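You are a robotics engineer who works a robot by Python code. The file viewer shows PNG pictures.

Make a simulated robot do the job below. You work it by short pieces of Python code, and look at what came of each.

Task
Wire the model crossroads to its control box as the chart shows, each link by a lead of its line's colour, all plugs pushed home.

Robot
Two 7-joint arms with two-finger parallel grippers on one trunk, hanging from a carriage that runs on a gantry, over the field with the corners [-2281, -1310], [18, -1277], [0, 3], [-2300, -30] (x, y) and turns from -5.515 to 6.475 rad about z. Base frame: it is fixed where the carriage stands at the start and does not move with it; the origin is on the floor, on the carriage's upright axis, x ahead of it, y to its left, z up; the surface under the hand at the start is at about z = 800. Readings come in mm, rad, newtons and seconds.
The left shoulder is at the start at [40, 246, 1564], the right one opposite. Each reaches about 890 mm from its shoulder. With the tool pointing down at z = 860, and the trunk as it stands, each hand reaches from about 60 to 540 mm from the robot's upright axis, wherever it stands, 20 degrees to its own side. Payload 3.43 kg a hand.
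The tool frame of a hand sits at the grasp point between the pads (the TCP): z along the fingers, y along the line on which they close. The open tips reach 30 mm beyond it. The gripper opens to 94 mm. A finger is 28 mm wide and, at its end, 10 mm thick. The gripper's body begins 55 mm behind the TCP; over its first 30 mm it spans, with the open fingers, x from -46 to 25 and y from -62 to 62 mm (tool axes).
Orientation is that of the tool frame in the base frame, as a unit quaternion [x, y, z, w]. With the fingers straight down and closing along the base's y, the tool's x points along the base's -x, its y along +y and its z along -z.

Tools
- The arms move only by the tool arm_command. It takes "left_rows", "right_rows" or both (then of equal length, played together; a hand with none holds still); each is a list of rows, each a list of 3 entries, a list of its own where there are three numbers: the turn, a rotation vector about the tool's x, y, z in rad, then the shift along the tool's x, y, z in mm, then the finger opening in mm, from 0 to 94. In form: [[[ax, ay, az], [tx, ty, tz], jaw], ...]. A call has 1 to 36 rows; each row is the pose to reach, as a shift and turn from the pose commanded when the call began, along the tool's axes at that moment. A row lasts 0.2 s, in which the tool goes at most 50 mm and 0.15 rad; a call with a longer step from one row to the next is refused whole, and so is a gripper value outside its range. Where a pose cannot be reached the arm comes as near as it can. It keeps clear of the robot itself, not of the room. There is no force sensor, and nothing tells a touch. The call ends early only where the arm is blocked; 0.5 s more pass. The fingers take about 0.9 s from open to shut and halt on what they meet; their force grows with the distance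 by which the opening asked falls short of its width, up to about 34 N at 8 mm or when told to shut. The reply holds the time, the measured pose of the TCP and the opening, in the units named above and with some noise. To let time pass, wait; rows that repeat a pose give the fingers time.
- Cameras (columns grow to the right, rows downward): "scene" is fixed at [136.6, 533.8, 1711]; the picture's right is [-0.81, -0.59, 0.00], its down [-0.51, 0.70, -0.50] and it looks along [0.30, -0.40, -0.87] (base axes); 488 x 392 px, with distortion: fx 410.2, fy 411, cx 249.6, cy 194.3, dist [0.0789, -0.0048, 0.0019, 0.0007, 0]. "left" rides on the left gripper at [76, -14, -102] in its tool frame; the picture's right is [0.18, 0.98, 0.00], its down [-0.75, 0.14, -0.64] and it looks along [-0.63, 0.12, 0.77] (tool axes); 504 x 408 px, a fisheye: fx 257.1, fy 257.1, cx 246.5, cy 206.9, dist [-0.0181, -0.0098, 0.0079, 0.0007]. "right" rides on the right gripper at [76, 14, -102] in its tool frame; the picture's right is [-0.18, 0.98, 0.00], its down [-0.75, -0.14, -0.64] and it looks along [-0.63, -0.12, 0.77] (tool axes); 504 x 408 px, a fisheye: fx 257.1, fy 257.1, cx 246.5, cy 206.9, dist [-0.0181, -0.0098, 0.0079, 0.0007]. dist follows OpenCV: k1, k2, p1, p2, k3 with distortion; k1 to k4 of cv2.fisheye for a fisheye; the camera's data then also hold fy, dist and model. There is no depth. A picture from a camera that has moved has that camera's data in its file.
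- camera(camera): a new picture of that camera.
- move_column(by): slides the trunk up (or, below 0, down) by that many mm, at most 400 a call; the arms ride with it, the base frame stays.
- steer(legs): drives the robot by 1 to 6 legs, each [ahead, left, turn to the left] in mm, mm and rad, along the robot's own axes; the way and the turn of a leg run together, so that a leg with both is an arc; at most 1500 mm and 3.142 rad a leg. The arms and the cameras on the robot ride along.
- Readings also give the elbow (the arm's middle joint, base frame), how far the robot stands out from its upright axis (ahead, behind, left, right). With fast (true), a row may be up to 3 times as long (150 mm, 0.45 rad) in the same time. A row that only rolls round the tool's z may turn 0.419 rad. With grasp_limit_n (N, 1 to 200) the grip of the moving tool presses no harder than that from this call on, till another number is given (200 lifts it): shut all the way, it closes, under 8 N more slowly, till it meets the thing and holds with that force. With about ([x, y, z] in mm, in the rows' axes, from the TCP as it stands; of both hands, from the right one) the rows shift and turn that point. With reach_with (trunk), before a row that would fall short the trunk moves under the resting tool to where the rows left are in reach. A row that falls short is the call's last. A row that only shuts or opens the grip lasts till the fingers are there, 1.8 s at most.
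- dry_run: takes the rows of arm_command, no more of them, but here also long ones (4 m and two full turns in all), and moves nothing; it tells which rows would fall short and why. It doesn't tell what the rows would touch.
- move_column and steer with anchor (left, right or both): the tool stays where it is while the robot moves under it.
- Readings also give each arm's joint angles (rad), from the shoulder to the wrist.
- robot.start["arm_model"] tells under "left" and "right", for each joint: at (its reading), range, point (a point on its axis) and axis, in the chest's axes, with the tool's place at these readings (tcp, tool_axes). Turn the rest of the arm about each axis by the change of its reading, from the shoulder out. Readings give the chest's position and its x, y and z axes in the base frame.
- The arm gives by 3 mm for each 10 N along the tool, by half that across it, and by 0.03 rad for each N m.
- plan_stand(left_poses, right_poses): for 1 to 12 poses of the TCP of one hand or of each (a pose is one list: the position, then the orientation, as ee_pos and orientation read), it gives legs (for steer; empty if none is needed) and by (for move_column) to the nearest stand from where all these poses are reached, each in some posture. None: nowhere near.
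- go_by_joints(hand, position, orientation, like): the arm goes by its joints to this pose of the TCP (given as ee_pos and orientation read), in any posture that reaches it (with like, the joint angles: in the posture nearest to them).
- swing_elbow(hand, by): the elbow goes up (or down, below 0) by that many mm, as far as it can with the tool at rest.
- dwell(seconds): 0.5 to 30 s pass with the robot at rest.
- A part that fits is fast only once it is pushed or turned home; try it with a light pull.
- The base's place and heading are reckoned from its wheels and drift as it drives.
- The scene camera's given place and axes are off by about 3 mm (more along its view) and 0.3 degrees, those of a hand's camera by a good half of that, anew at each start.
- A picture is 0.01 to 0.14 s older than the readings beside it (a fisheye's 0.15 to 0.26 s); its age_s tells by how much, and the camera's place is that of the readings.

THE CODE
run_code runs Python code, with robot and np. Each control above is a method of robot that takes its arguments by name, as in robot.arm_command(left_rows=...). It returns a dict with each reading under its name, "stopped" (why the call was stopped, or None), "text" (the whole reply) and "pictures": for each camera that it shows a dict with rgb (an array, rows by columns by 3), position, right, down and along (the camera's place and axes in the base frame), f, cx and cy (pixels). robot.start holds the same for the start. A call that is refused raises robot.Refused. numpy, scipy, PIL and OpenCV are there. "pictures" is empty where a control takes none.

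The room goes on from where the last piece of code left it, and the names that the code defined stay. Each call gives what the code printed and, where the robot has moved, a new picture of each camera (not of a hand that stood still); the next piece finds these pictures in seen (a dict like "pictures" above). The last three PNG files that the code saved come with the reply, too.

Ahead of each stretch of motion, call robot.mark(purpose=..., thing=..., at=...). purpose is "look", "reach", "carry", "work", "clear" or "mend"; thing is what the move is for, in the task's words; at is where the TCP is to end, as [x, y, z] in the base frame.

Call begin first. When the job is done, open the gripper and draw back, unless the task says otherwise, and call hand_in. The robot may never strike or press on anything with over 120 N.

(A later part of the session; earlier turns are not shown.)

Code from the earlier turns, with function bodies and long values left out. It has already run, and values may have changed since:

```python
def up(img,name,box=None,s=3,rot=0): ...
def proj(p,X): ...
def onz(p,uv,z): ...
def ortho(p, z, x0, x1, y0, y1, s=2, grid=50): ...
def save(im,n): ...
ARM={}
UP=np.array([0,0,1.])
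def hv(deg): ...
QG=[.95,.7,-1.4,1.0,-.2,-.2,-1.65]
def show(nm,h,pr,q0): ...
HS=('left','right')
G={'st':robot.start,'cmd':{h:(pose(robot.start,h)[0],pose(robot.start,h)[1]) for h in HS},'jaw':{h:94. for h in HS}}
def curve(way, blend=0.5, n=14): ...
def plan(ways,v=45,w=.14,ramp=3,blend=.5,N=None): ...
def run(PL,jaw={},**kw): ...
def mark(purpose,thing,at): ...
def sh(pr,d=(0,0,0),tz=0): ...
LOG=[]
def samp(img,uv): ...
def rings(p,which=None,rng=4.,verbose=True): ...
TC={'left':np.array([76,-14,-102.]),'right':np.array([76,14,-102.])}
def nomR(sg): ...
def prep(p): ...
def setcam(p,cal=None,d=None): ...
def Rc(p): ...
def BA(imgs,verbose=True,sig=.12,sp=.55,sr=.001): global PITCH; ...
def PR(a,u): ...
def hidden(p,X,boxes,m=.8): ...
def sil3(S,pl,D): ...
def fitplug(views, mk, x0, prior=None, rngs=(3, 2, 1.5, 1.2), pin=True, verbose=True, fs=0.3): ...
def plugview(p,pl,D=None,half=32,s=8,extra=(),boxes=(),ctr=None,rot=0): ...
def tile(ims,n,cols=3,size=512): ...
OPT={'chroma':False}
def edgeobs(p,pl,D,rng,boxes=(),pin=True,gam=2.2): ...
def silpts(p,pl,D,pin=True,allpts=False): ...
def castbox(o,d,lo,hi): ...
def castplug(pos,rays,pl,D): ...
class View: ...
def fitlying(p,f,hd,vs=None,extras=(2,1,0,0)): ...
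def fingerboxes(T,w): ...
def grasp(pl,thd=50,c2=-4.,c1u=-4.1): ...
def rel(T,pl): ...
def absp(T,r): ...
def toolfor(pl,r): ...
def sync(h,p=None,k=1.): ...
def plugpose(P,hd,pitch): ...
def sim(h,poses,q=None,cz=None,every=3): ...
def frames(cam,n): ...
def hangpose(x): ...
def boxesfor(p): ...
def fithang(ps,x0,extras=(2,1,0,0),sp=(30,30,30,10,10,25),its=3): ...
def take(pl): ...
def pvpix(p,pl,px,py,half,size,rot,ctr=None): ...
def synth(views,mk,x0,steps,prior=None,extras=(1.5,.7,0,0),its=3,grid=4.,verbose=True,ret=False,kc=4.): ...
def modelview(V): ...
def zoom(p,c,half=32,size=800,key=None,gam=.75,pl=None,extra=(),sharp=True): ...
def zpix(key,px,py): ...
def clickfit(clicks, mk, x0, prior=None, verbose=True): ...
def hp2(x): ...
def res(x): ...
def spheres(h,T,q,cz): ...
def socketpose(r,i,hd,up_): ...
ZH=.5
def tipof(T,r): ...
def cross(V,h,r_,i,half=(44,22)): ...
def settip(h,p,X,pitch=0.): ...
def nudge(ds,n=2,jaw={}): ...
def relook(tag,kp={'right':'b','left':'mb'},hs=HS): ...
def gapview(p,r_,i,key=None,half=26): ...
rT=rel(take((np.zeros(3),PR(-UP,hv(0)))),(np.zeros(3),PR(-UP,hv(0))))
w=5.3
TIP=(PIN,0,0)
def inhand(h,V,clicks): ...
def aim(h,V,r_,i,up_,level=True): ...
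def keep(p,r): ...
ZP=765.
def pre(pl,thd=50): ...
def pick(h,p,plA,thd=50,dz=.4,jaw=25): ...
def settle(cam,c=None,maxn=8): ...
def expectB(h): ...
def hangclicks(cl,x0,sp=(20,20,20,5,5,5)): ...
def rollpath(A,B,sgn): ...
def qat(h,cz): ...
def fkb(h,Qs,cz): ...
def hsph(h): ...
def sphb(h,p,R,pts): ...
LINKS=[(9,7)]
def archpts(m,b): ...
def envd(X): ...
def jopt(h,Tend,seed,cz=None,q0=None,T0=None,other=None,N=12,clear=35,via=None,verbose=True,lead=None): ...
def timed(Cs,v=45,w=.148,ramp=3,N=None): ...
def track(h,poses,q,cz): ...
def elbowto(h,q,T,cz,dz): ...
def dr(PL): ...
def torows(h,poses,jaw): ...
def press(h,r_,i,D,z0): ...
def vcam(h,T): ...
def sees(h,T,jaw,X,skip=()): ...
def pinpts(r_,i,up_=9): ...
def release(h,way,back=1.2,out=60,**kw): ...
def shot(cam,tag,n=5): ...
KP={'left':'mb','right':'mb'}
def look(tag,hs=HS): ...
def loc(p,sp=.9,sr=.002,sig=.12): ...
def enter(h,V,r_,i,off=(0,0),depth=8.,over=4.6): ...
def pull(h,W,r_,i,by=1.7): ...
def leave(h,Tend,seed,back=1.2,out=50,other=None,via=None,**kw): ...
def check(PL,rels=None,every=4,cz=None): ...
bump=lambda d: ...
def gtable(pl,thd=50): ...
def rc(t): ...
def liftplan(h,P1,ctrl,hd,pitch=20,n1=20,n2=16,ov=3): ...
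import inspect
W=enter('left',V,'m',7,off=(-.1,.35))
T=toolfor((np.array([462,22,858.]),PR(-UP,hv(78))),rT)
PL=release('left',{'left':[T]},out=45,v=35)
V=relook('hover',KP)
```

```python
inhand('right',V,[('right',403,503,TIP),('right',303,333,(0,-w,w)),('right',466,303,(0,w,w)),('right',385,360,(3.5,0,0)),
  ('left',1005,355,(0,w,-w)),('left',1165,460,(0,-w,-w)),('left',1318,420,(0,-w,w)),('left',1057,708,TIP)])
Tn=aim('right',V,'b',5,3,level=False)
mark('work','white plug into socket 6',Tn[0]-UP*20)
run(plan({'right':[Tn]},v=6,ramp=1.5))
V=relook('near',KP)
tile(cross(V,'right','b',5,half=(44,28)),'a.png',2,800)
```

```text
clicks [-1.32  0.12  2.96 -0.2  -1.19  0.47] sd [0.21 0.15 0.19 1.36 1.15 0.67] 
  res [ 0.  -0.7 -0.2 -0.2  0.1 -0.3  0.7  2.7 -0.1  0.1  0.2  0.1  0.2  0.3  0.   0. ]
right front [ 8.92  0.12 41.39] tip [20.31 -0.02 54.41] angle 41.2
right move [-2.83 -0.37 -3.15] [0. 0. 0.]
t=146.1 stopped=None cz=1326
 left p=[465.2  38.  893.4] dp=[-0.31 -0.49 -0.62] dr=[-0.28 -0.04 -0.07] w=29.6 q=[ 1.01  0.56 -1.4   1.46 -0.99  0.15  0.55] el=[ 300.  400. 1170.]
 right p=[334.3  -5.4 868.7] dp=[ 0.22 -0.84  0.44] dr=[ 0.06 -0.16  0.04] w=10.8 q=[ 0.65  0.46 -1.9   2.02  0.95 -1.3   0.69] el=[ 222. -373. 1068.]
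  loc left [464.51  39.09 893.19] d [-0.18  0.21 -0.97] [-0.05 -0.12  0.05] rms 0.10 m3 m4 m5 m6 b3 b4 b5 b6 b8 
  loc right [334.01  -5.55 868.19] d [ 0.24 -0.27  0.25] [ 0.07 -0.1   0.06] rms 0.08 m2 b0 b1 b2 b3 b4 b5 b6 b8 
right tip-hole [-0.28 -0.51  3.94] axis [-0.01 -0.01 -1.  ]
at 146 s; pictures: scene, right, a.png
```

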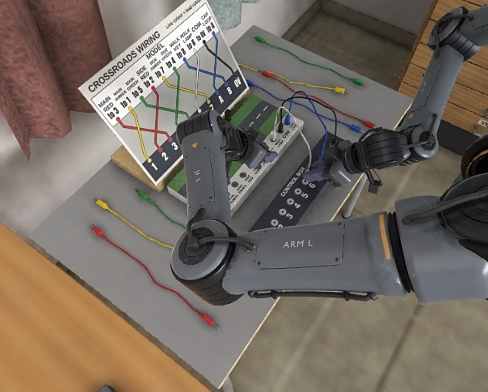

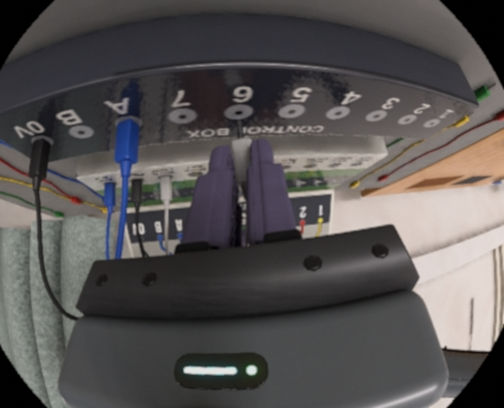

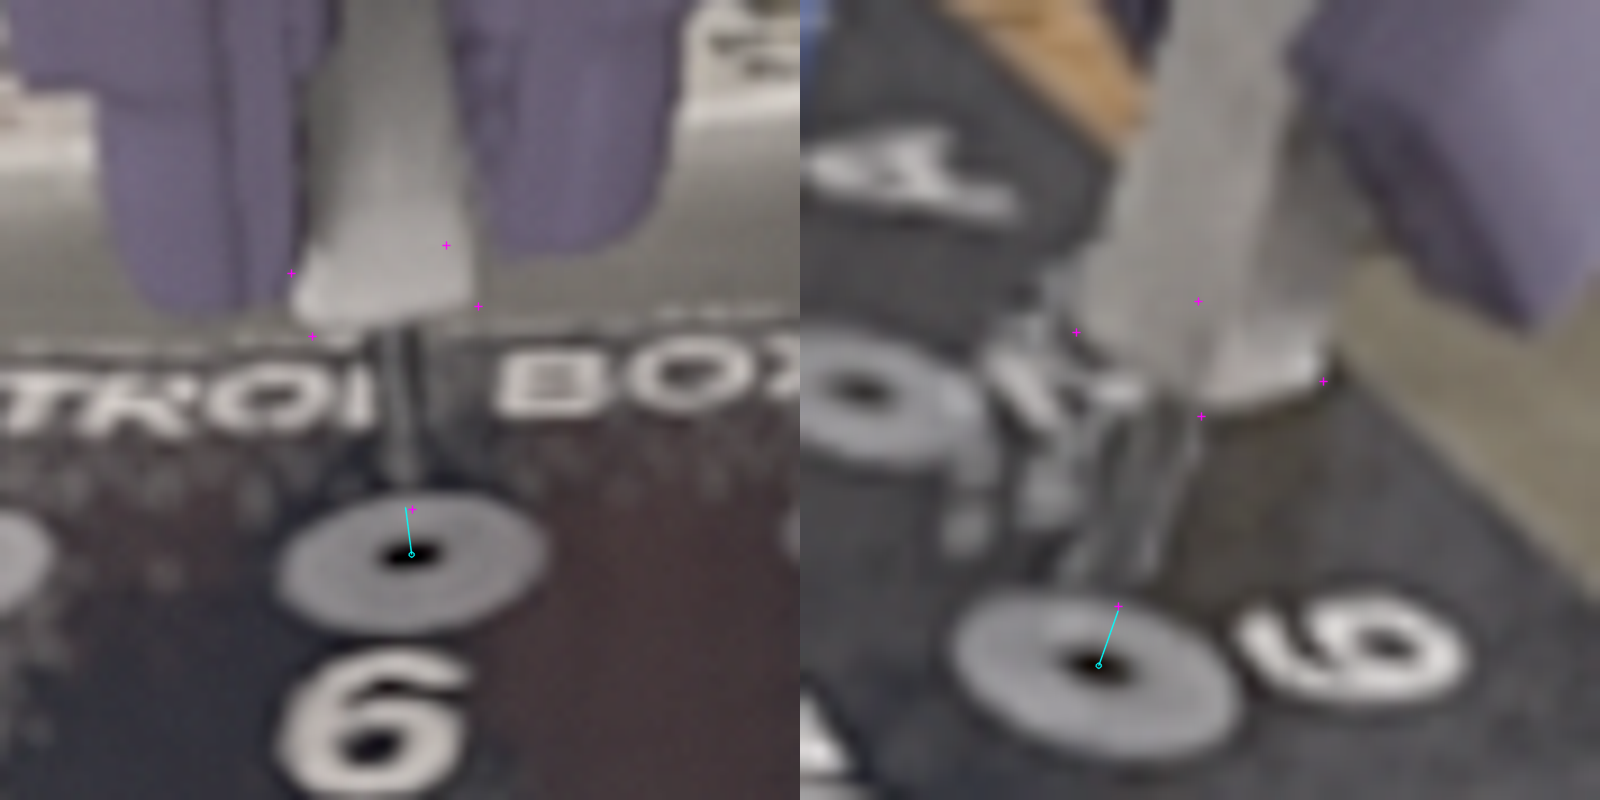

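```python
W=enter('right',V,'b',5,off=(.3,.2))
if W: tile([gapview(W['right'],'b',5),gapview(W['left'],'b',5,half=22)],'a.png',2,700)
```

```text
t=147.4 stopped=None cz=1326
 left p=[464.8  37.9 893.2] dp=[-0.71 -0.59 -0.82] dr=[-0.28 -0.04 -0.07] w=29.6 q=[ 1.01  0.56 -1.4   1.46 -0.99  0.15  0.55] el=[ 300.  400. 1170.]
 right p=[333.2  -5.7 856.8] dp=[-0.86 -1.45  0.48] dr=[0.02 0.1  0.04] w=10.8 q=[ 0.61  0.47 -1.86  1.99  0.9  -1.26  0.7 ] el=[ 212. -371. 1060.]
lag after entering 0.7
t=148.4 stopped=None cz=1326
 left p=[465.   37.6 893.3] dp=[-0.51 -0.89 -0.72] dr=[-0.28 -0.04 -0.07] w=29.6 q=[ 1.01  0.56 -1.4   1.46 -0.98  0.15  0.55] el=[ 300.  400. 1170.]
 right p=[332.8  -5.3 848.7] dp=[-1.26 -1.05  6.18] dr=[ 0.18 -0.25  0.07] w=10.8 q=[ 0.59  0.47 -1.85  1.96  0.88 -1.23  0.71] el=[ 211. -370. 1060.]
  loc left [463.93  38.44 892.79] d [-0.62 -0.04 -1.18] [-0.05 -0.11  0.04] rms 0.11 m3 m4 m5 m6 b3 b4 b6 b8 
  loc right [333.05  -5.06 847.94] d [ 0.65 -0.53  0.37] [-0.17 -0.01  0.05] rms 0.05 b2 b3 b4 b8 
pressed: tip [ -1.21  -0.07 -16.31] give 5.8
at 148 s; pictures: scene, right, a.png
```

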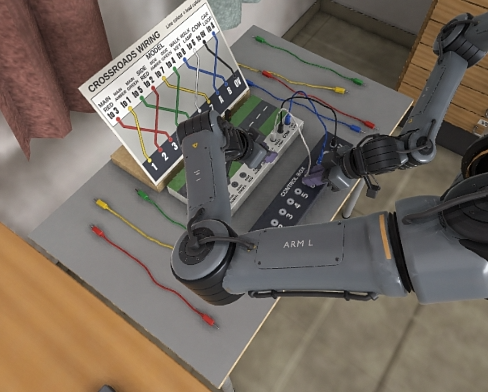

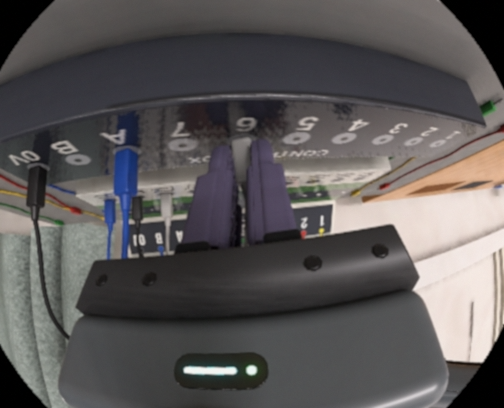

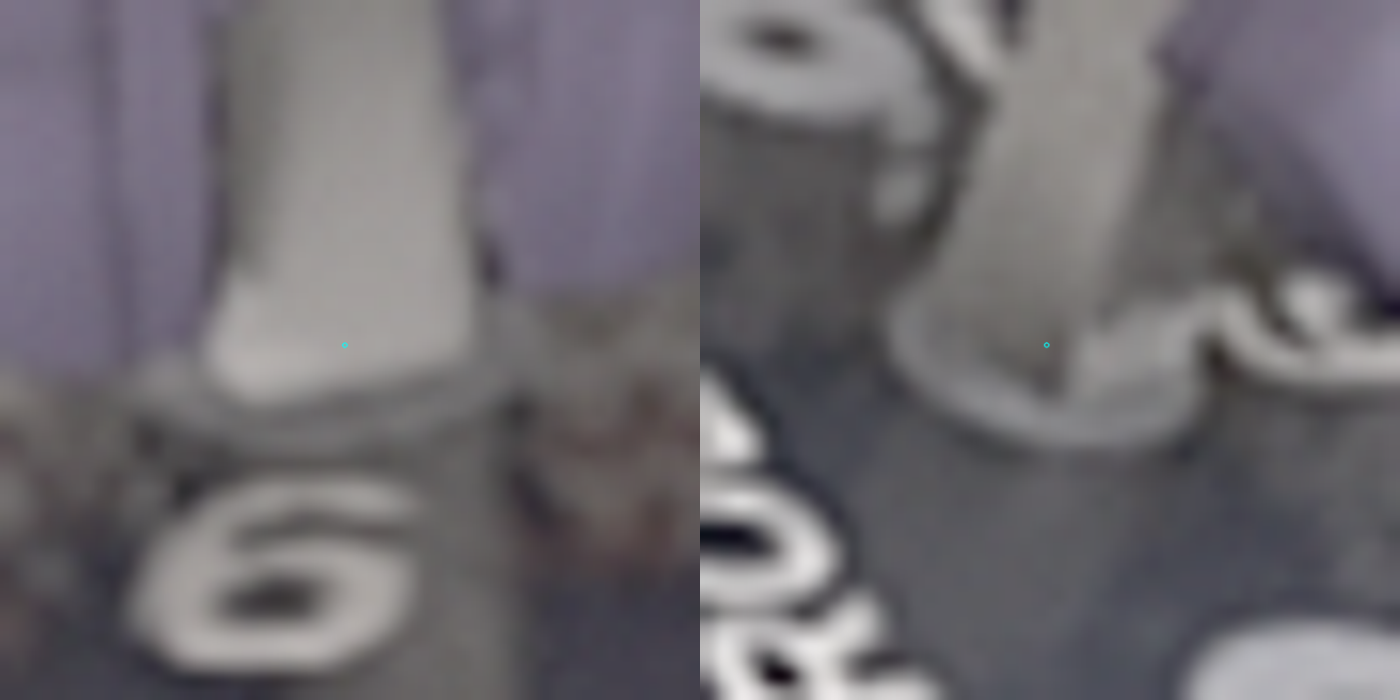

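```python
def homeview(V,r_,i,hd,hs=HS,half=(26,26)):
    pl=socketpose(r_,i,hd,ZH); return [zoom(V[h],proj(V[h],pl[0]+UP*10)[0],hf,pl=pl,key=('home',h),gam=.6) for h,hf in zip(hs,half)]
tile(homeview(W,'b',5,196,half=(28,34)),'a.png',2,800)
```

```text
at 148 s; pictures: a.png
```

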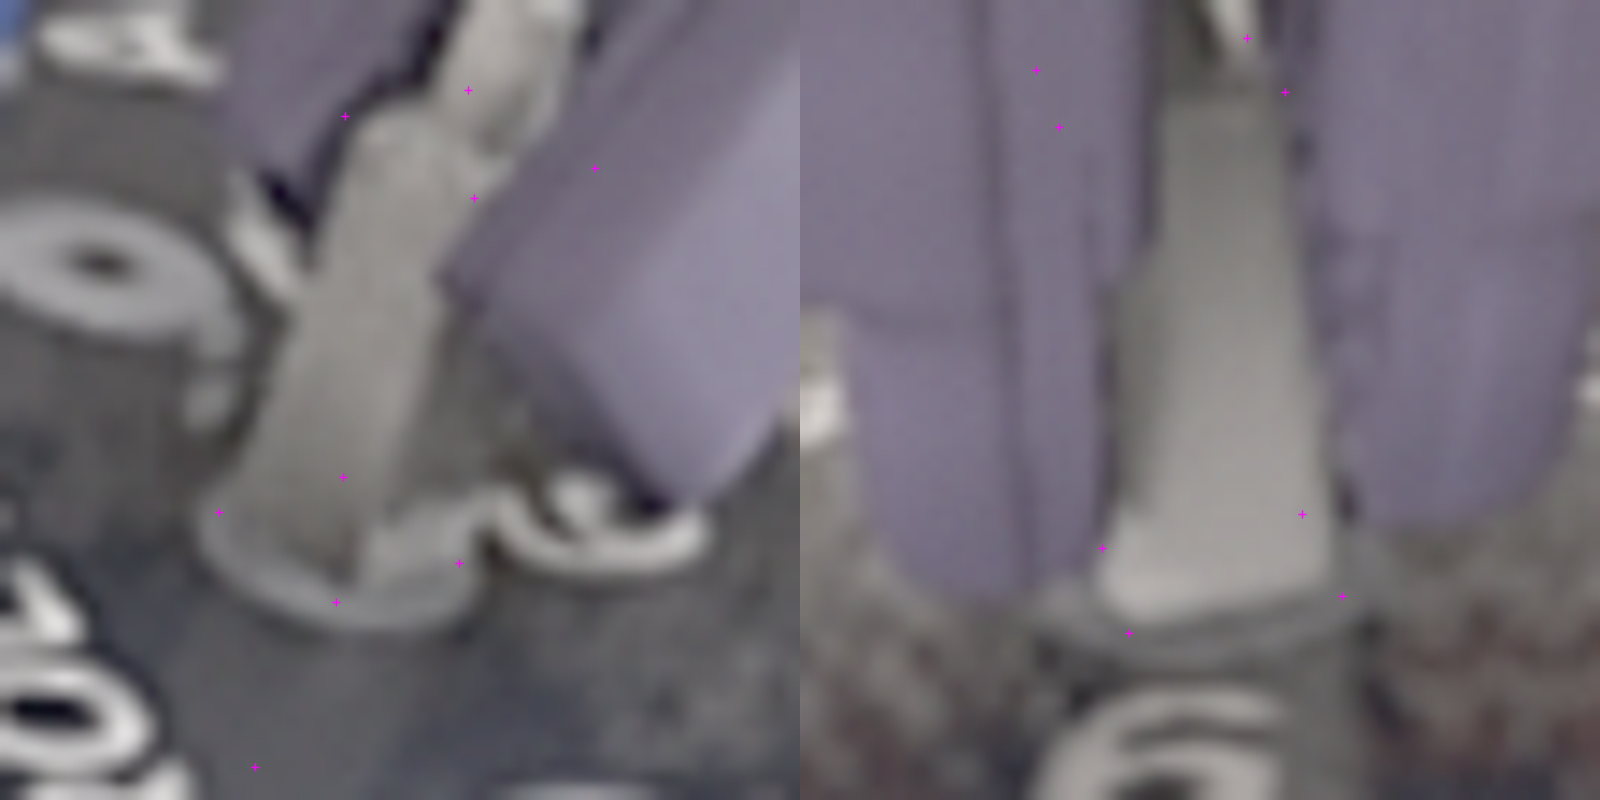

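```python
U=pull('right',W,'b',5,by=2.2)
LINKS.append((7,5))
```

```text
t=149.2 stopped=None cz=1326
 left p=[464.9  37.9 893.4] dp=[-0.61 -0.59 -0.62] dr=[-0.28 -0.04 -0.07] w=29.6 q=[ 1.01  0.56 -1.4   1.46 -0.99  0.15  0.55] el=[ 300.  400. 1170.]
 right p=[333.1  -5.1 848.8] dp=[-0.96 -0.85 -1.72] dr=[-0.02  0.09  0.14] w=10.8 q=[ 0.59  0.47 -1.84  1.97  0.88 -1.24  0.71] el=[ 208. -370. 1058.]
  loc left [464.4   38.9  892.96] d [-0.03  0.07 -1.2 ] [-0.06 -0.13  0.03] rms 0.12 m3 m4 m5 m6 b3 b4 b6 b8 
  loc right [333.61  -4.95 847.23] d [0.51 0.5  0.02] [ 0.05 -0.    0.1 ] rms 0.10 b1 b2 b3 b4 b8 
rose by [ 0.56  0.1  -0.7 ] reading 0.1
at 149 s; pictures: scene, a.png
```

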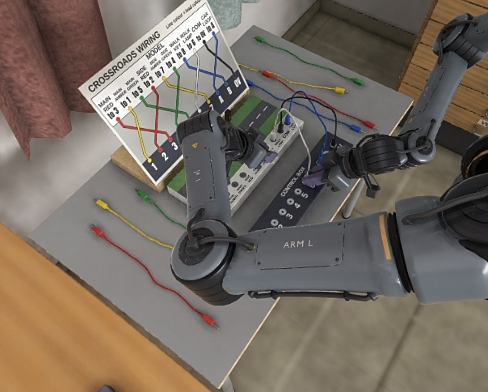

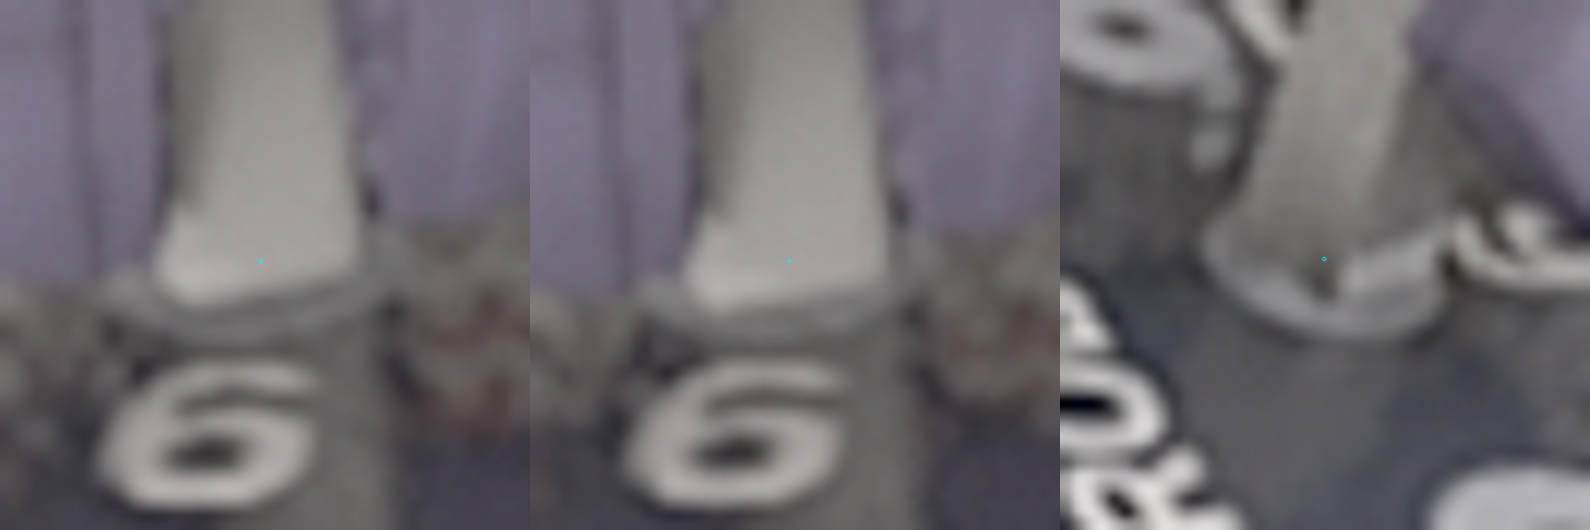

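```python
s=setcam(shot('scene','s4',8))
save(ortho(s,765,280,880,-520,-120,s=2),'a.png')
print([ (i,q['cam'],q['tag'],q['T'][0].round() if 'T' in q else None) for i,q in enumerate(LOG) if q['cam']=='right'][:40])
```

```text
[(2, 'right', 'start', array([ 464.,   -4., 1034.])), (3, 'right', 'high wait', array([ 411.,    7., 1177.])), (6, 'right', 'wait', array([411.,   7., 934.])), (10, 'right', 'hang1', array([411.,   7., 933.])), (13, 'right', 'hang1b', array([411.,   7., 933.])), (14, 'right', 'hang2', array([489.,  96., 934.])), (16, 'right', 'hang3', array([489.,  96., 934.])), (17, 'right', 'hang5', array([479., 118., 896.])), (18, 'right', 'B gripped', array([476., 118., 899.])), (20, 'right', 'hover1', array([335., -72., 875.])), (23, 'right', 'hover2', array([339., -76., 874.])), (25, 'right', 'hover3', array([338., -76., 874.])), (27, 'right', 'in1', array([338., -75., 874.])), (29, 'right', 'in2', array([338., -75., 874.])), (31, 'right', 'in3', array([338., -75., 874.])), (33, 'right', 'pull1', array([338., -76., 874.])), (35, 'right', 'pull2', array([338., -76., 875.])), (37, 'right', 'side B', array([338., -76., 874.])), (39, 'right', 'B low', array([336., -80., 867.])), (40, 'right', 'enter', array([334., -79., 859.])), (41, 'right', 'press', array([335., -79., 846.])), (43, 'right', 'B pressed', array([335., -79., 846.])), (44, 'right', 'B pull', array([335., -78., 846.])), (46, 'right', 'black pre', array([ 710., -363.,  837.])), (47, 'right', 'gripped', array([ 736., -366.,  790.])), (52, 'right', 'hold', array([ 590.,  -28., 1252.])), (54, 'right', 'hover', array([ 329., -142.,  872.])), (56, 'right', 'low', array([ 330., -146.,  862.])), (58, 'right', 'entered?', array([ 332., -144.,  858.])), (60, 'right', 'entered', array([ 331., -145.,  855.])),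 (62, 'right', 'press', array([ 330., -145.,  844.])), (64, 'right', 'pull', array([ 331., -145.,  844.])), (66, 'right', 'side', array([ 289., -111.,  902.])), (68, 'right', 'low', array([ 289., -110.,  902.])), (70, 'right', 'press', array([ 289., -110.,  902.])), (72, 'right', 'pull', array([ 289., -110.,  902.])), (75, 'right', 'hang', array([390.,  54., 942.])), (76, 'right', 'hang', array([465., 121., 935.])), (77, 'right', 'hang2', array([465., 121., 935.])), (78, 'right', 'hang3', array([477., 145., 898.]))]
at 149 s; pictures: a.png
```

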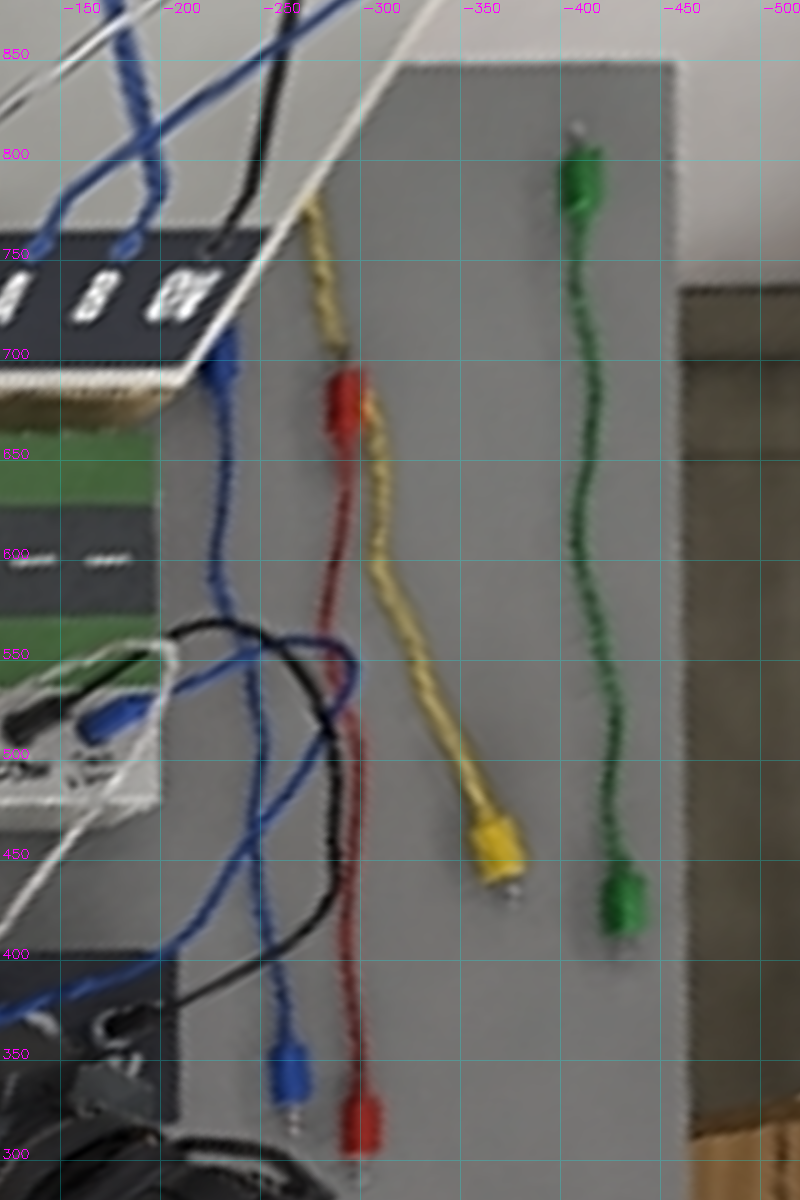

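```python
up(LOG[46]['rgb'],'a.png',None,3,rot=180 if LOG[46]['down'][2]>0 else 0)
up(LOG[52]['rgb'],'b.png',None,3)
print(LOG[46]['position'],LOG[47]['position'],LOG[52]['position'])
```

```text
[ 678.01 -373.    959.87] [ 704.4 -378.   912.8] [ 533.87  -77.98 1354.55]
at 149 s; pictures: a.png, b.png
```

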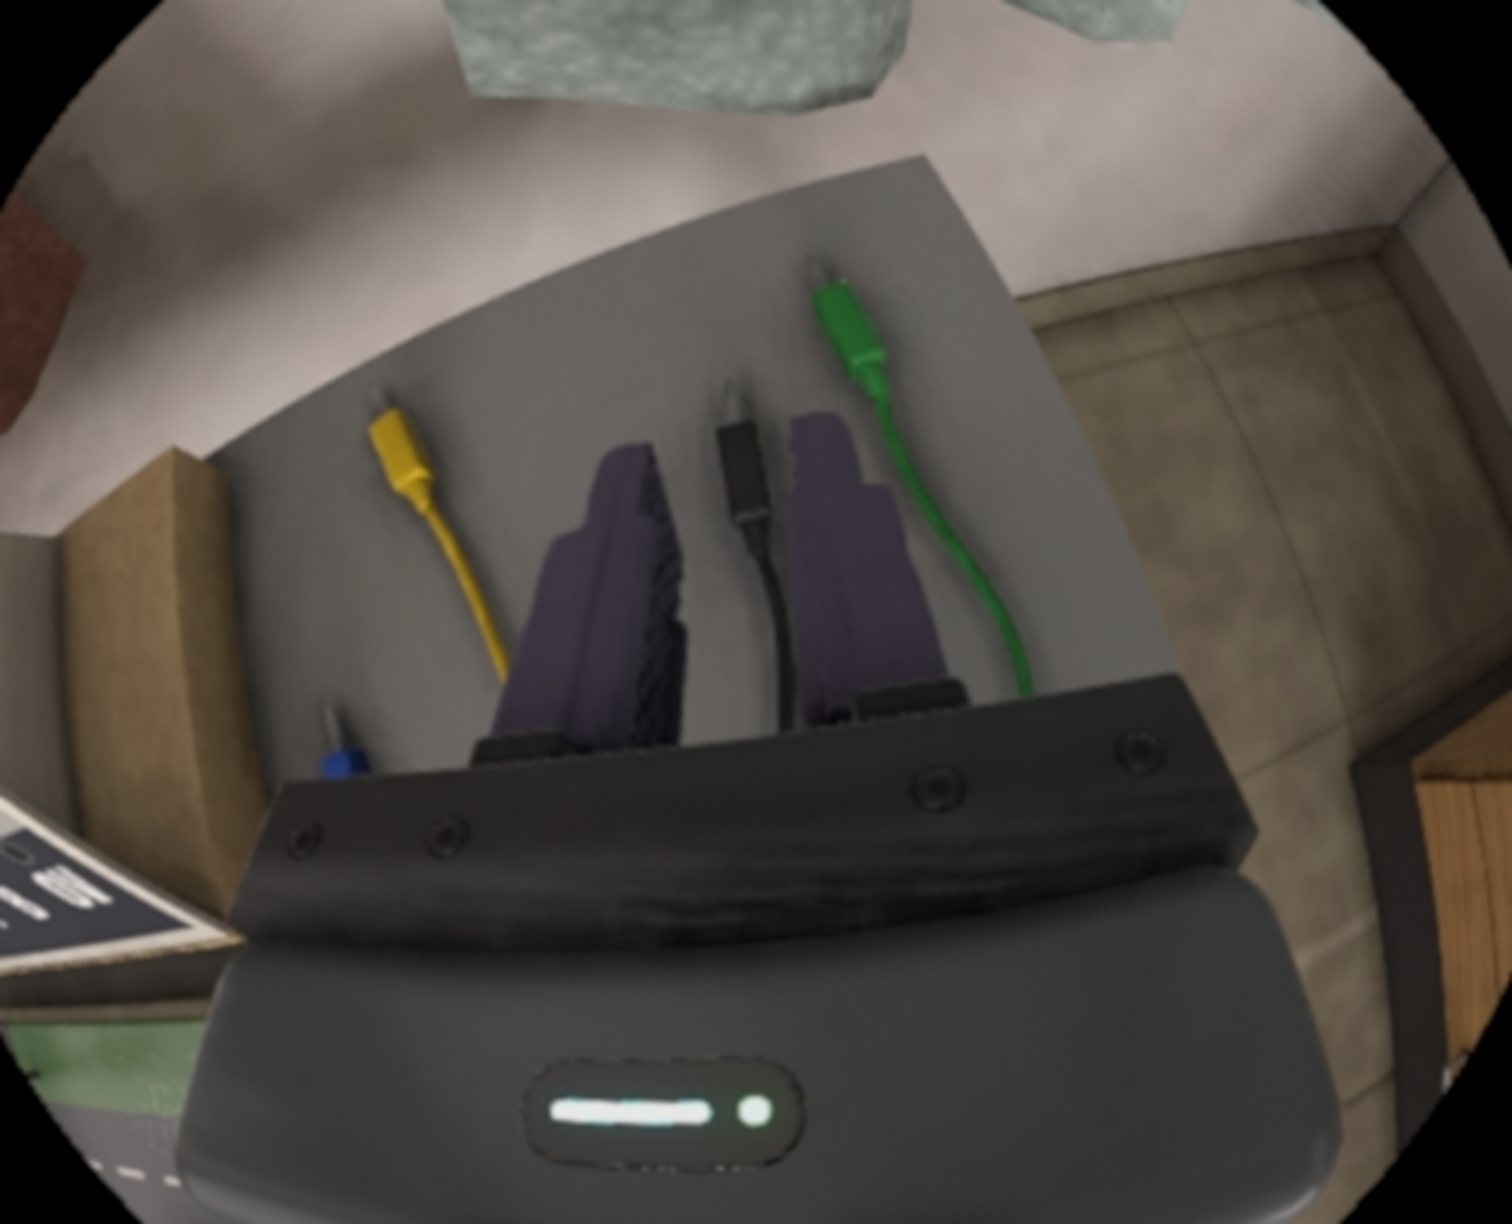

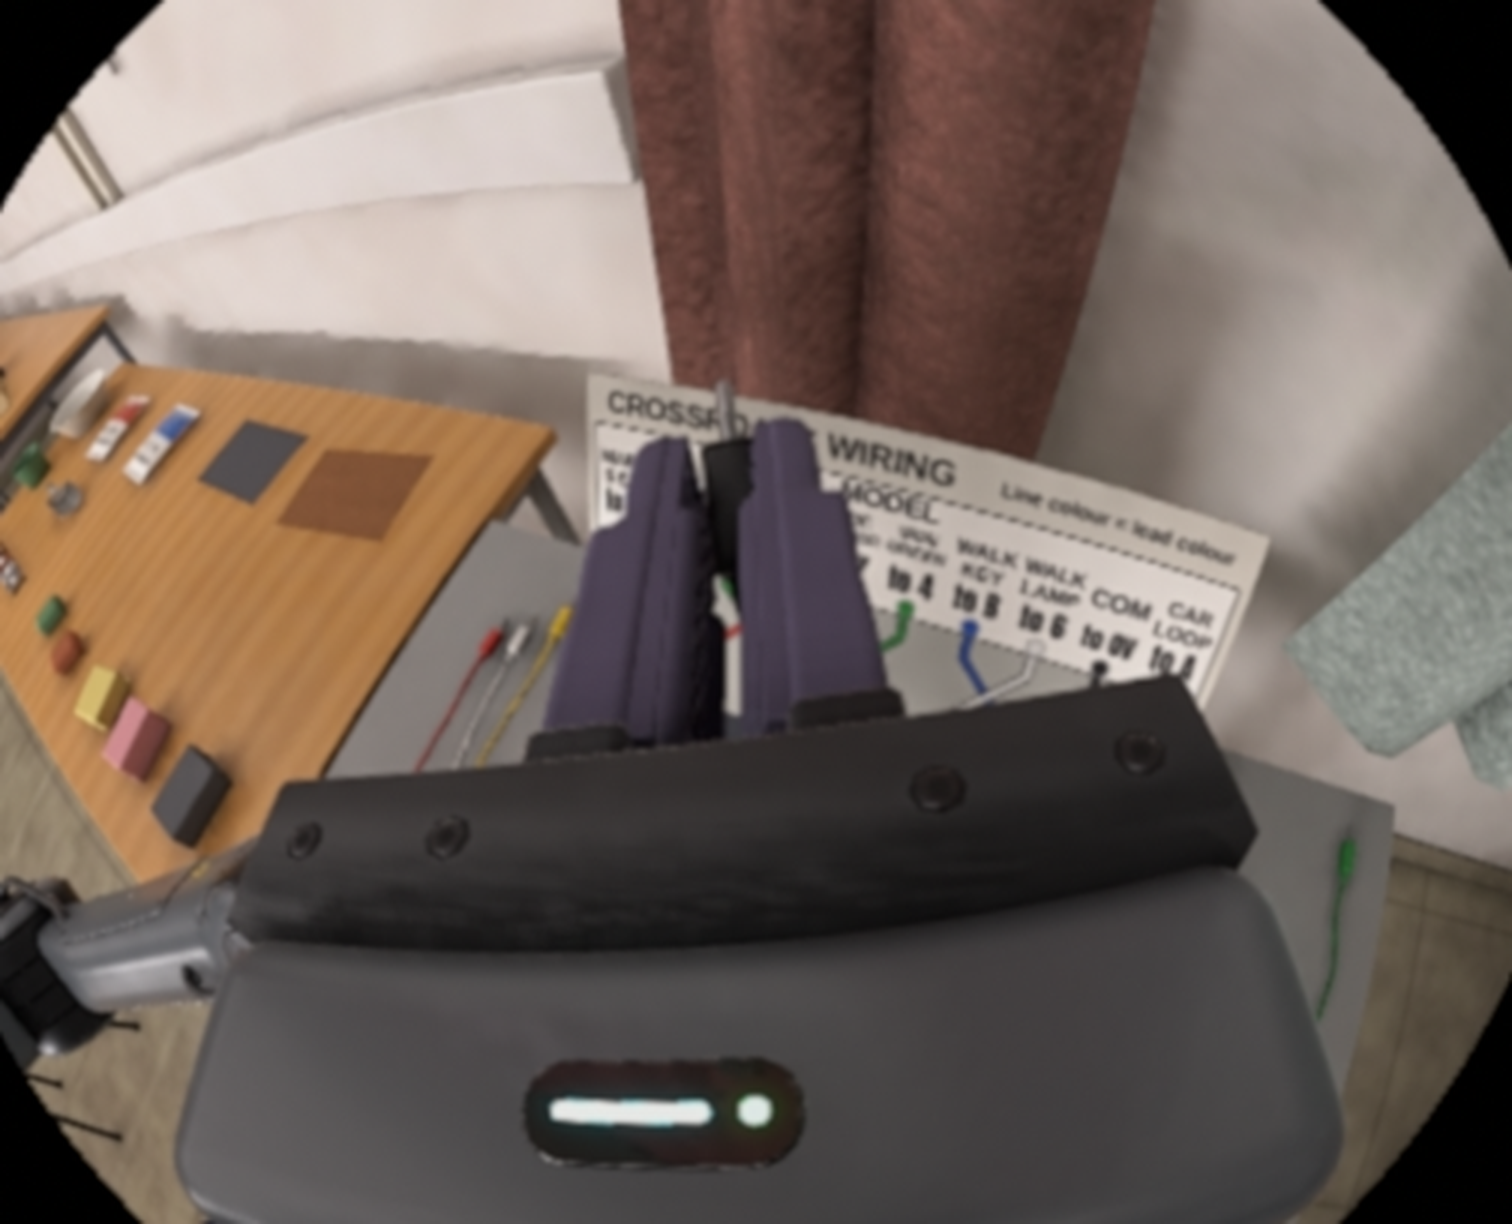

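```python
p46,p47=LOG[46],LOG[47]
f3=lambda a:np.array(a)/3-.33
for uv in [(228,480),(240,600),(265,800)]: print('bottom',onz(p46,f3(uv),759))
for uv in [(175,448),(172,560),(195,830),(243,938)]: print('top',onz(p46,f3(uv),795))
print('blue tip',onz(p46,f3((328,705)),765),'front',onz(p46,f3((342,752)),767))
print('yellow tip',onz(p46,f3((378,390)),765),'front',onz(p46,f3((386,416)),767),'back',onz(p46,f3((415,488)),767))
print('green',onz(p46,f3((820,262)),765),'front',onz(p46,f3((830,286)),767),'back',onz(p46,f3((866,362)),767))
up(p47['rgb'],'a.png',None,3)
```

```text
bottom [[ 834.79 -183.17  759.  ]]
bottom [[ 784.09 -186.06  759.  ]]
bottom [[ 712.22 -183.8   759.  ]]
top [[ 832.32 -189.27  795.  ]]
top [[ 790.29 -187.52  795.  ]]
top [[ 703.51 -183.15  795.  ]]
top [[ 669.15 -193.88  795.  ]]
blue tip [[ 734.02 -225.42  765.  ]] front [[ 718.03 -228.93  767.  ]]
yellow tip [[ 833.21 -261.83  765.  ]] front [[ 819.94 -265.11  767.  ]] back [[ 789.65 -272.48  767.  ]]
green [[ 816.79 -411.53  765.  ]] front [[ 805.72 -410.84  767.  ]] back [[ 777.41 -411.44  767.  ]]
at 149 s; pictures: a.png
```

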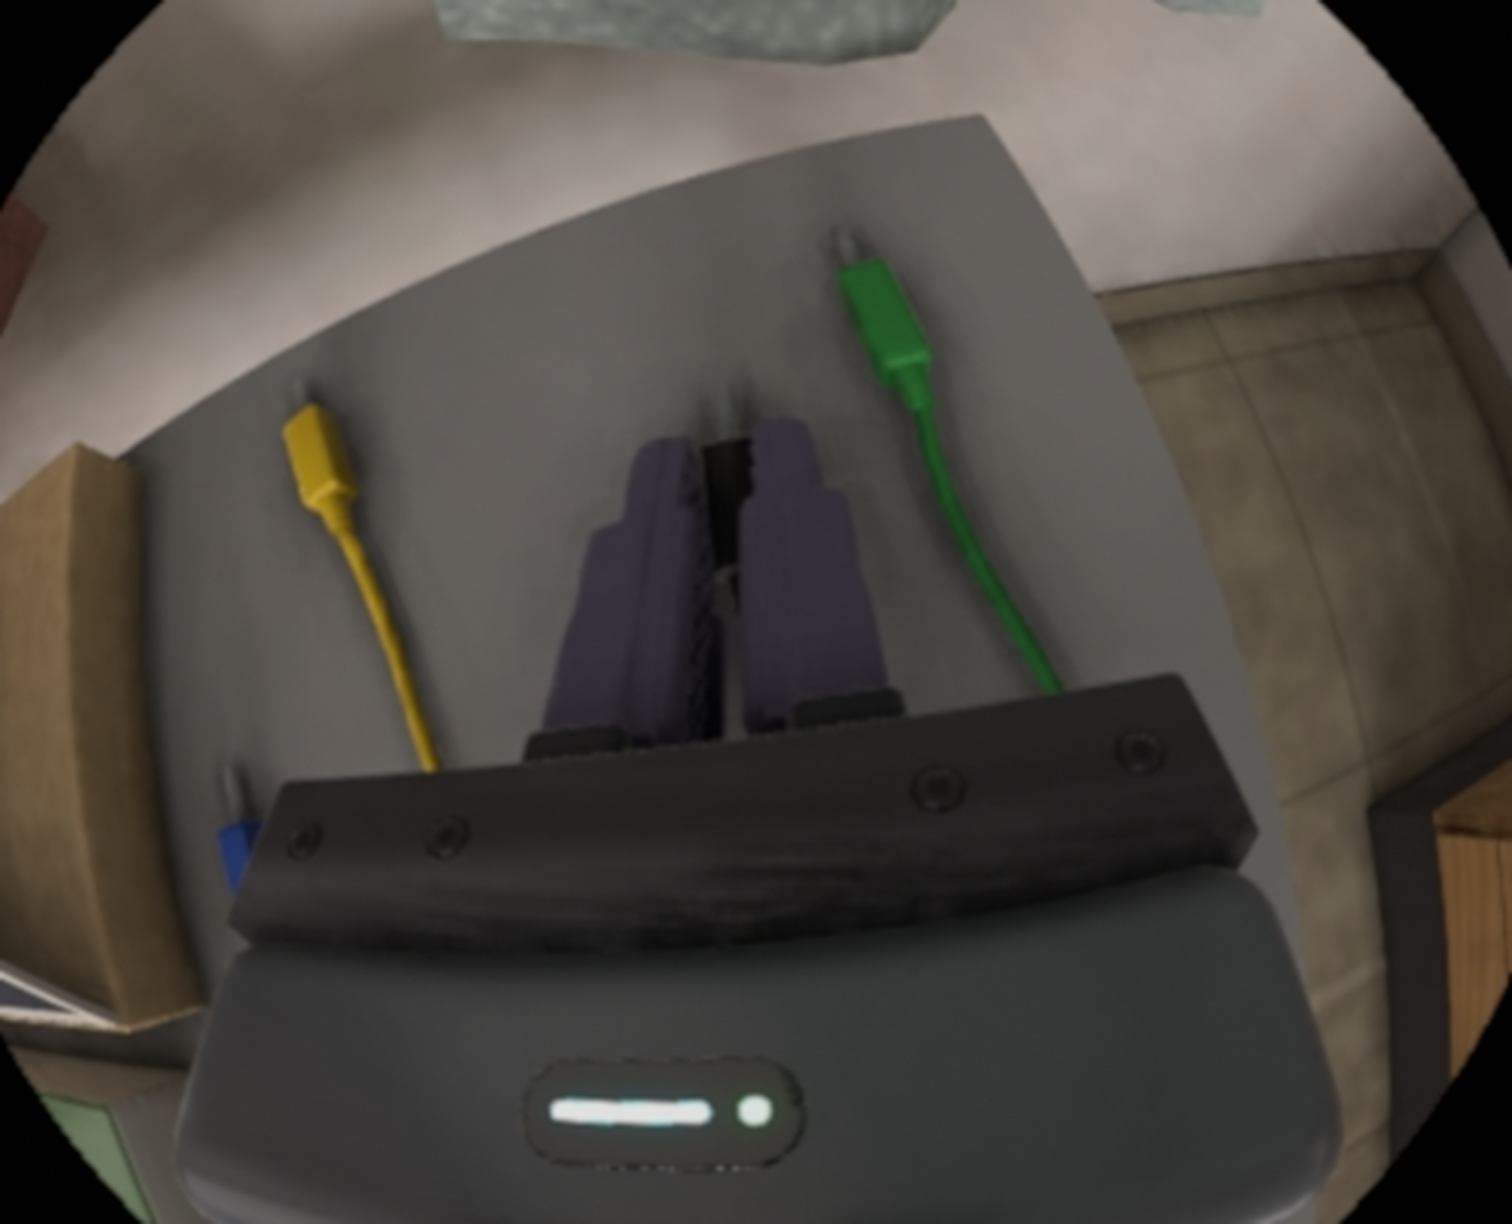

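```python
def boxpts(lo,hi,n=7):
    g=np.meshgrid(*[np.linspace(a,b,n) for a,b in zip(lo,hi)]); return np.stack(g,-1).reshape(-1,3)
def room(h,T,jaw):
    def box(X,lo,hi): d=np.maximum(np.array(lo)-X,X-np.array(hi)); return np.linalg.norm(np.maximum(d,0),axis=-1)+np.minimum(d.max(-1),0)
    u=np.array([145,0,255.])/293.3; n=np.array([u[2],0,-u[0]]); out=[]
    parts={'fingers':np.concatenate([boxpts(lo,hi) for _,lo,hi in fingerboxes(T,jaw)[:4]]),'body':boxpts([-46,-62,-85],[25,62,-55],13),'rear':boxpts([-46,-55,-150],[35,55,-85],9),'cam':boxpts(TC[h]-20,TC[h]+20,5)}
    for k,P in parts.items():
        X=T[0]+P@T[1].T; Y=X-[671,20,797]; L=np.stack([Y@u,Y[:,1],Y@n],-1)
        out.append('%s: chart %.0f foot %.0f model %.0f table %.1f'%(k,box(L,[0,-214,0],[294,214,10]).min(),box(X,[668,-187,700],[836,228,797]).min(),box(X,[463,-178,700],[645,214,799]).min(),X[:,2].min()-759))
    print(' | '.join(out))
OPT['col']='blue'
plA=(np.array([718,-229,ZP]),PR(hv(9),UP))
for thd in (50,46):
    room('right',gtable(plA,thd),22); room('right',pre(plA,thd),24)
cz=G['st']['chest position'][2]
Tr=pre(plA,48); show('pre','right',Tr,[-QG[0],QG[1],-QG[2],QG[3],-QG[4],QG[5],-QG[6]]); show('pre','right',Tr,QG)
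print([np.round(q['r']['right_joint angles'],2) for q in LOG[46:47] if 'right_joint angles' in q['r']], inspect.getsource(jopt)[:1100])
```

```text
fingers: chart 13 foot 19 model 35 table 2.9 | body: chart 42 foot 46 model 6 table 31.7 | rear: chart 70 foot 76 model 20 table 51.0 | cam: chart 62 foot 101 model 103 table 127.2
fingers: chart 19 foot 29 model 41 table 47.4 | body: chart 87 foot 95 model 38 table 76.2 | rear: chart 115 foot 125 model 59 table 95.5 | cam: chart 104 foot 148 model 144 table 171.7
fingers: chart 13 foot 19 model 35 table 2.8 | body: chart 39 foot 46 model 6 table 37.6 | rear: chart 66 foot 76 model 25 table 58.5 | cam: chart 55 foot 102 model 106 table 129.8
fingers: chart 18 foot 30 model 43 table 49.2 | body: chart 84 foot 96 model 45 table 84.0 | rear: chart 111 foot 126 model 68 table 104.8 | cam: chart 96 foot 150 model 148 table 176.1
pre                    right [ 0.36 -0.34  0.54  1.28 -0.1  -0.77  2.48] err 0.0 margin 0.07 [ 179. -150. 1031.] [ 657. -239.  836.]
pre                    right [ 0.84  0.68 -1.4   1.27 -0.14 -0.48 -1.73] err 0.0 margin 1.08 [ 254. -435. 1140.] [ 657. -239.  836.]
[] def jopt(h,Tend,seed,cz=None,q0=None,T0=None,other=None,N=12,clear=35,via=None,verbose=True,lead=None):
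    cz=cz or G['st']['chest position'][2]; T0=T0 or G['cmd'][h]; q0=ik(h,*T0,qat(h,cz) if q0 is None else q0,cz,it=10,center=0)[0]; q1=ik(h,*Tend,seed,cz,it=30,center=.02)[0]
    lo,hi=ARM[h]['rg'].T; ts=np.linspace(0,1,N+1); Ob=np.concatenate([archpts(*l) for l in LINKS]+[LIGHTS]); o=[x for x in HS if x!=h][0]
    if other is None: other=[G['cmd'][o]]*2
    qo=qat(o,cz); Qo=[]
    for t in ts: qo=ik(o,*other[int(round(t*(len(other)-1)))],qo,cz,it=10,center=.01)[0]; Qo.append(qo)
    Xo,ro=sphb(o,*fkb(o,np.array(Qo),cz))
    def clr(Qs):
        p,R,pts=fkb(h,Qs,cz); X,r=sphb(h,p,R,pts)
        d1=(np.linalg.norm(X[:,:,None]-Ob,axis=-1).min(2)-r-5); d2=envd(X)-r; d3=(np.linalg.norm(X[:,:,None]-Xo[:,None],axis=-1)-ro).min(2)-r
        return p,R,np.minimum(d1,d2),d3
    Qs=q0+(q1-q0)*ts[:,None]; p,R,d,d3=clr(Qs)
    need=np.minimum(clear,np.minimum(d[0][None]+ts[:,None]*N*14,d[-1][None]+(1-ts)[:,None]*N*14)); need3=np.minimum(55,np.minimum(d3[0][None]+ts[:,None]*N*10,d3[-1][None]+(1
at 149 s; pictures: none, as the robot has not moved
```

```python
plA=(np.array([718,-229,ZP]),PR(hv(11),UP)); Tr=pre(plA,48)
HB=np.array([551,22,889,0,0,120.]); Wl=sh(take(hangpose(HB)),tz=-85); print(Wl[0])
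Cl=curve([G['cmd']['left'],Wl])
c0,Cr=leave('right',Tr,QG,via=bump((-60,-60,90)),N=14,clear=45,other=Cl)
PL=timed({'right':Cr,'left':Cl}); PL={'right':[c0,c0]+PL['right'],'left':[G['cmd']['left']]*2+PL['left']}
check(PL,every=3); print(dr(PL) if len(PL['right'])<=36 else 'long')
```

```text
[515.25  83.92 990.13]
   [303. -13. 892.] [ 1.01  0.24 -2.39  2.09  1.47 -1.5   0.68] clear 15 other 112
   [ 318.  -45. 1016.] [ 1.19  0.5  -2.2   2.48  1.19 -1.62  0.38] clear 42 other 121
   [ 413.  -93. 1072.] [ 1.27  0.69 -2.09  2.45  1.11 -1.52  0.04] clear 45 other 144
   [ 496. -151. 1065.] [ 1.22  0.81 -2.    2.25  1.02 -1.33 -0.31] clear 57 other 171
   [ 544. -195. 1031.] [ 1.11  0.88 -1.89  2.07  0.84 -1.16 -0.65] clear 46 other 202
   [ 584. -224.  971.] [ 1.01  0.88 -1.79  1.86  0.57 -0.97 -0.96] clear 48 other 210
   [ 626. -243.  902.] [ 0.97  0.82 -1.7   1.58  0.24 -0.72 -1.27] clear 61 other 227
   [ 657. -241.  836.] [ 0.97  0.69 -1.62  1.27 -0.11 -0.43 -1.6 ] clear 28 other 259
0  | [334.  -4. 849.] [ 0.6  0.5 -1.8  2.   0.9 -1.2  0.7] | [466.  38. 894.] [ 1.   0.6 -1.4  1.5 -1.   0.1  0.5]
3  | [316. -10. 875.] [ 0.8  0.4 -2.1  2.   1.2 -1.4  0.6] | [467.  40. 896.] [ 1.   0.6 -1.4  1.5 -1.   0.1  0.6]
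6  | [306. -34. 974.] [ 1.2  0.4 -2.3  2.4  1.3 -1.6  0.5] | [472.  44. 906.] [ 1.   0.6 -1.4  1.5 -1.   0.1  0.6]
9  | [ 353.  -61. 1054.] [ 1.3  0.5 -2.3  2.5  1.3 -1.6  0.2] | [477.  49. 916.] [ 1.   0.6 -1.3  1.6 -0.9  0.1  0.7]
12  | [ 430. -103. 1073.] [ 1.4  0.6 -2.2  2.4  1.3 -1.5 -0.1] | [482.  53. 926.] [ 1.   0.7 -1.3  1.6 -0.9  0.   0.8]
15  | [ 494. -149. 1066.] [ 1.1  0.8 -1.9  2.3  1.1 -1.3 -0.5] | [487.  58. 936.] [ 1.   0.7 -1.3  1.7 -0.9 -0.   0.8]
18  | [ 535. -187. 1042.] [ 1.1  0.9 -1.9  2.1  0.9 -1.2 -0.6] | [492.  63. 945.] [ 1.   0.7 -1.3  1.7 -0.9 -0.1  0.9]
21  | [ 564. -211. 1003.] [ 1.2  0.9 -2.   2.   0.7 -1.1 -0.7] | [497.  67. 955.] [ 1.   0.7 -1.2  1.7 -0.9 -0.1  1. ]
24  | [ 592. -229.  959.] [ 1.2  0.8 -2.   1.8  0.5 -1.  -0.8] | [502.  72. 965.] [ 1.   0.7 -1.2  1.8 -0.9 -0.2  1.1]
27  | [ 621. -241.  911.] [ 1.3  0.8 -2.1  1.6  0.3 -0.8 -1. ] | [507.  77. 975.] [ 1.   0.8 -1.2  1.8 -0.9 -0.2  1.1]
30  | [ 647. -246.  862.] [ 1.3  0.7 -2.2  1.4  0.1 -0.6 -1.1] | [512.  81. 985.] [ 1.   0.8 -1.2  1.8 -0.9 -0.3  1.2]
33  | [ 657. -241.  836.] [ 1.3  0.6 -2.2  1.3  0.  -0.4 -1.2] | [515.  84. 990.] [ 1.   0.8 -1.2  1.8 -0.9 -0.3  1.3]
right err 0 margin 0.00 clear [-15 -15 -13   3  15  24  34  42  44  44  45  44  54  66  73  60  51  46  45  48  52  55  55  50  49  51  55  61  57  49  42  34  29  28]
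left err 0 margin 0.48 clear [ 40  40  40  42  45  49  52  55  59  62  65  68  72  75  78  81  85  88  89  90  91  93  94  96  98 100 102 104 105 105 104 104 104 104]
rows 34 gap 87
every row is in reach
at 149 s; pictures: scene
```

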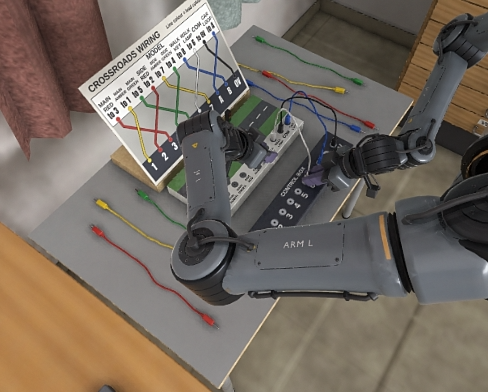

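```python
for bm in [(-140,-190,20),(-100,-200,60)]:
    c0,Cr=leave('right',Tr,QG,via=bump(bm),N=14,clear=45,other=Cl,out=45,verbose=False)
    PL=timed({'right':Cr,'left':Cl}); PL={'right':[c0,c0]+PL['right'],'left':[G['cmd']['left']]*2+PL['left']}
    check({'right':PL['right']},every=3)
print(ARM['right']['rg'])
```

```text
0  | [334.  -4. 849.] [ 0.6  0.5 -1.8  2.   0.9 -1.2  0.7]
3  | [315. -10. 874.] [ 0.8  0.4 -2.1  2.1  1.2 -1.4  0.6]
6  | [250. -81. 871.] [ 0.9  0.6 -2.3  2.3  1.2 -1.3  0.5]
9  | [ 239. -160.  859.] [ 1.   0.7 -2.6  2.3  1.3 -1.2  0.2]
12  | [ 253. -213.  854.] [ 0.9  0.9 -2.6  2.3  1.3 -1.  -0.3]
15  | [ 290. -242.  854.] [ 1.   0.9 -2.6  2.2  1.3 -0.9 -0.6]
18  | [ 346. -255.  854.] [ 1.   0.9 -2.6  2.1  1.2 -0.8 -0.8]
21  | [ 419. -259.  851.] [ 1.2  0.9 -2.6  1.9  1.  -0.7 -0.9]
24  | [ 501. -258.  844.] [ 1.3  0.8 -2.6  1.8  0.7 -0.7 -0.9]
27  | [ 583. -253.  838.] [ 1.4  0.7 -2.5  1.5  0.3 -0.6 -0.9]
30  | [ 654. -242.  836.] [ 1.4  0.5 -2.5  1.3  0.1 -0.4 -0.9]
31  | [ 657. -241.  836.] [ 1.4  0.5 -2.5  1.3  0.1 -0.4 -0.9]
right err 6 margin 0.00 clear [-15 -15 -13   4  18  26  41  47  45  43  40  42  42  44  46  50  54  57  60  62  61  60  58  56  53  51  48  46  44  37  29  28]
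rows 32 gap 87
0  | [334.  -4. 849.] [ 0.6  0.5 -1.8  2.   0.9 -1.2  0.7]
3  | [316. -10. 874.] [ 0.8  0.4 -2.1  2.   1.2 -1.4  0.6]
6  | [286. -66. 901.] [ 0.9  0.6 -2.3  2.3  1.2 -1.4  0.4]
9  | [ 275. -142.  905.] [ 0.9  0.8 -2.3  2.4  1.  -1.3  0.2]
12  | [ 310. -209.  890.] [ 1.1  0.9 -2.4  2.3  0.9 -1.3 -0. ]
15  | [ 361. -240.  876.] [ 1.2  0.9 -2.5  2.2  0.9 -1.2 -0.3]
18  | [ 419. -254.  864.] [ 1.3  0.9 -2.6  2.   0.7 -1.  -0.4]
21  | [ 482. -258.  853.] [ 1.4  0.8 -2.6  1.9  0.6 -0.9 -0.6]
24  | [ 549. -257.  843.] [ 1.4  0.7 -2.6  1.7  0.4 -0.8 -0.7]
27  | [ 619. -250.  837.] [ 1.4  0.5 -2.6  1.4  0.2 -0.6 -0.8]
30  | [ 657. -241.  836.] [ 1.5  0.4 -2.6  1.3  0.1 -0.4 -0.9]
right err 1 margin 0.00 clear [-15 -15 -13   4  25  32  35  42  45  44  39  42  51  55  59  58  55  54  55  60  65  62  58  55  52  49  46  45  37  29  27]
rows 31 gap 87
[[-1.15  2.97]
 [-0.4   2.57]
 [-2.57  2.57]
 [ 0.03  2.51]
 [-1.47  1.47]
 [-2.01  2.01]
 [-3.    3.  ]]
at 149 s; pictures: none, as the robot has not moved
```

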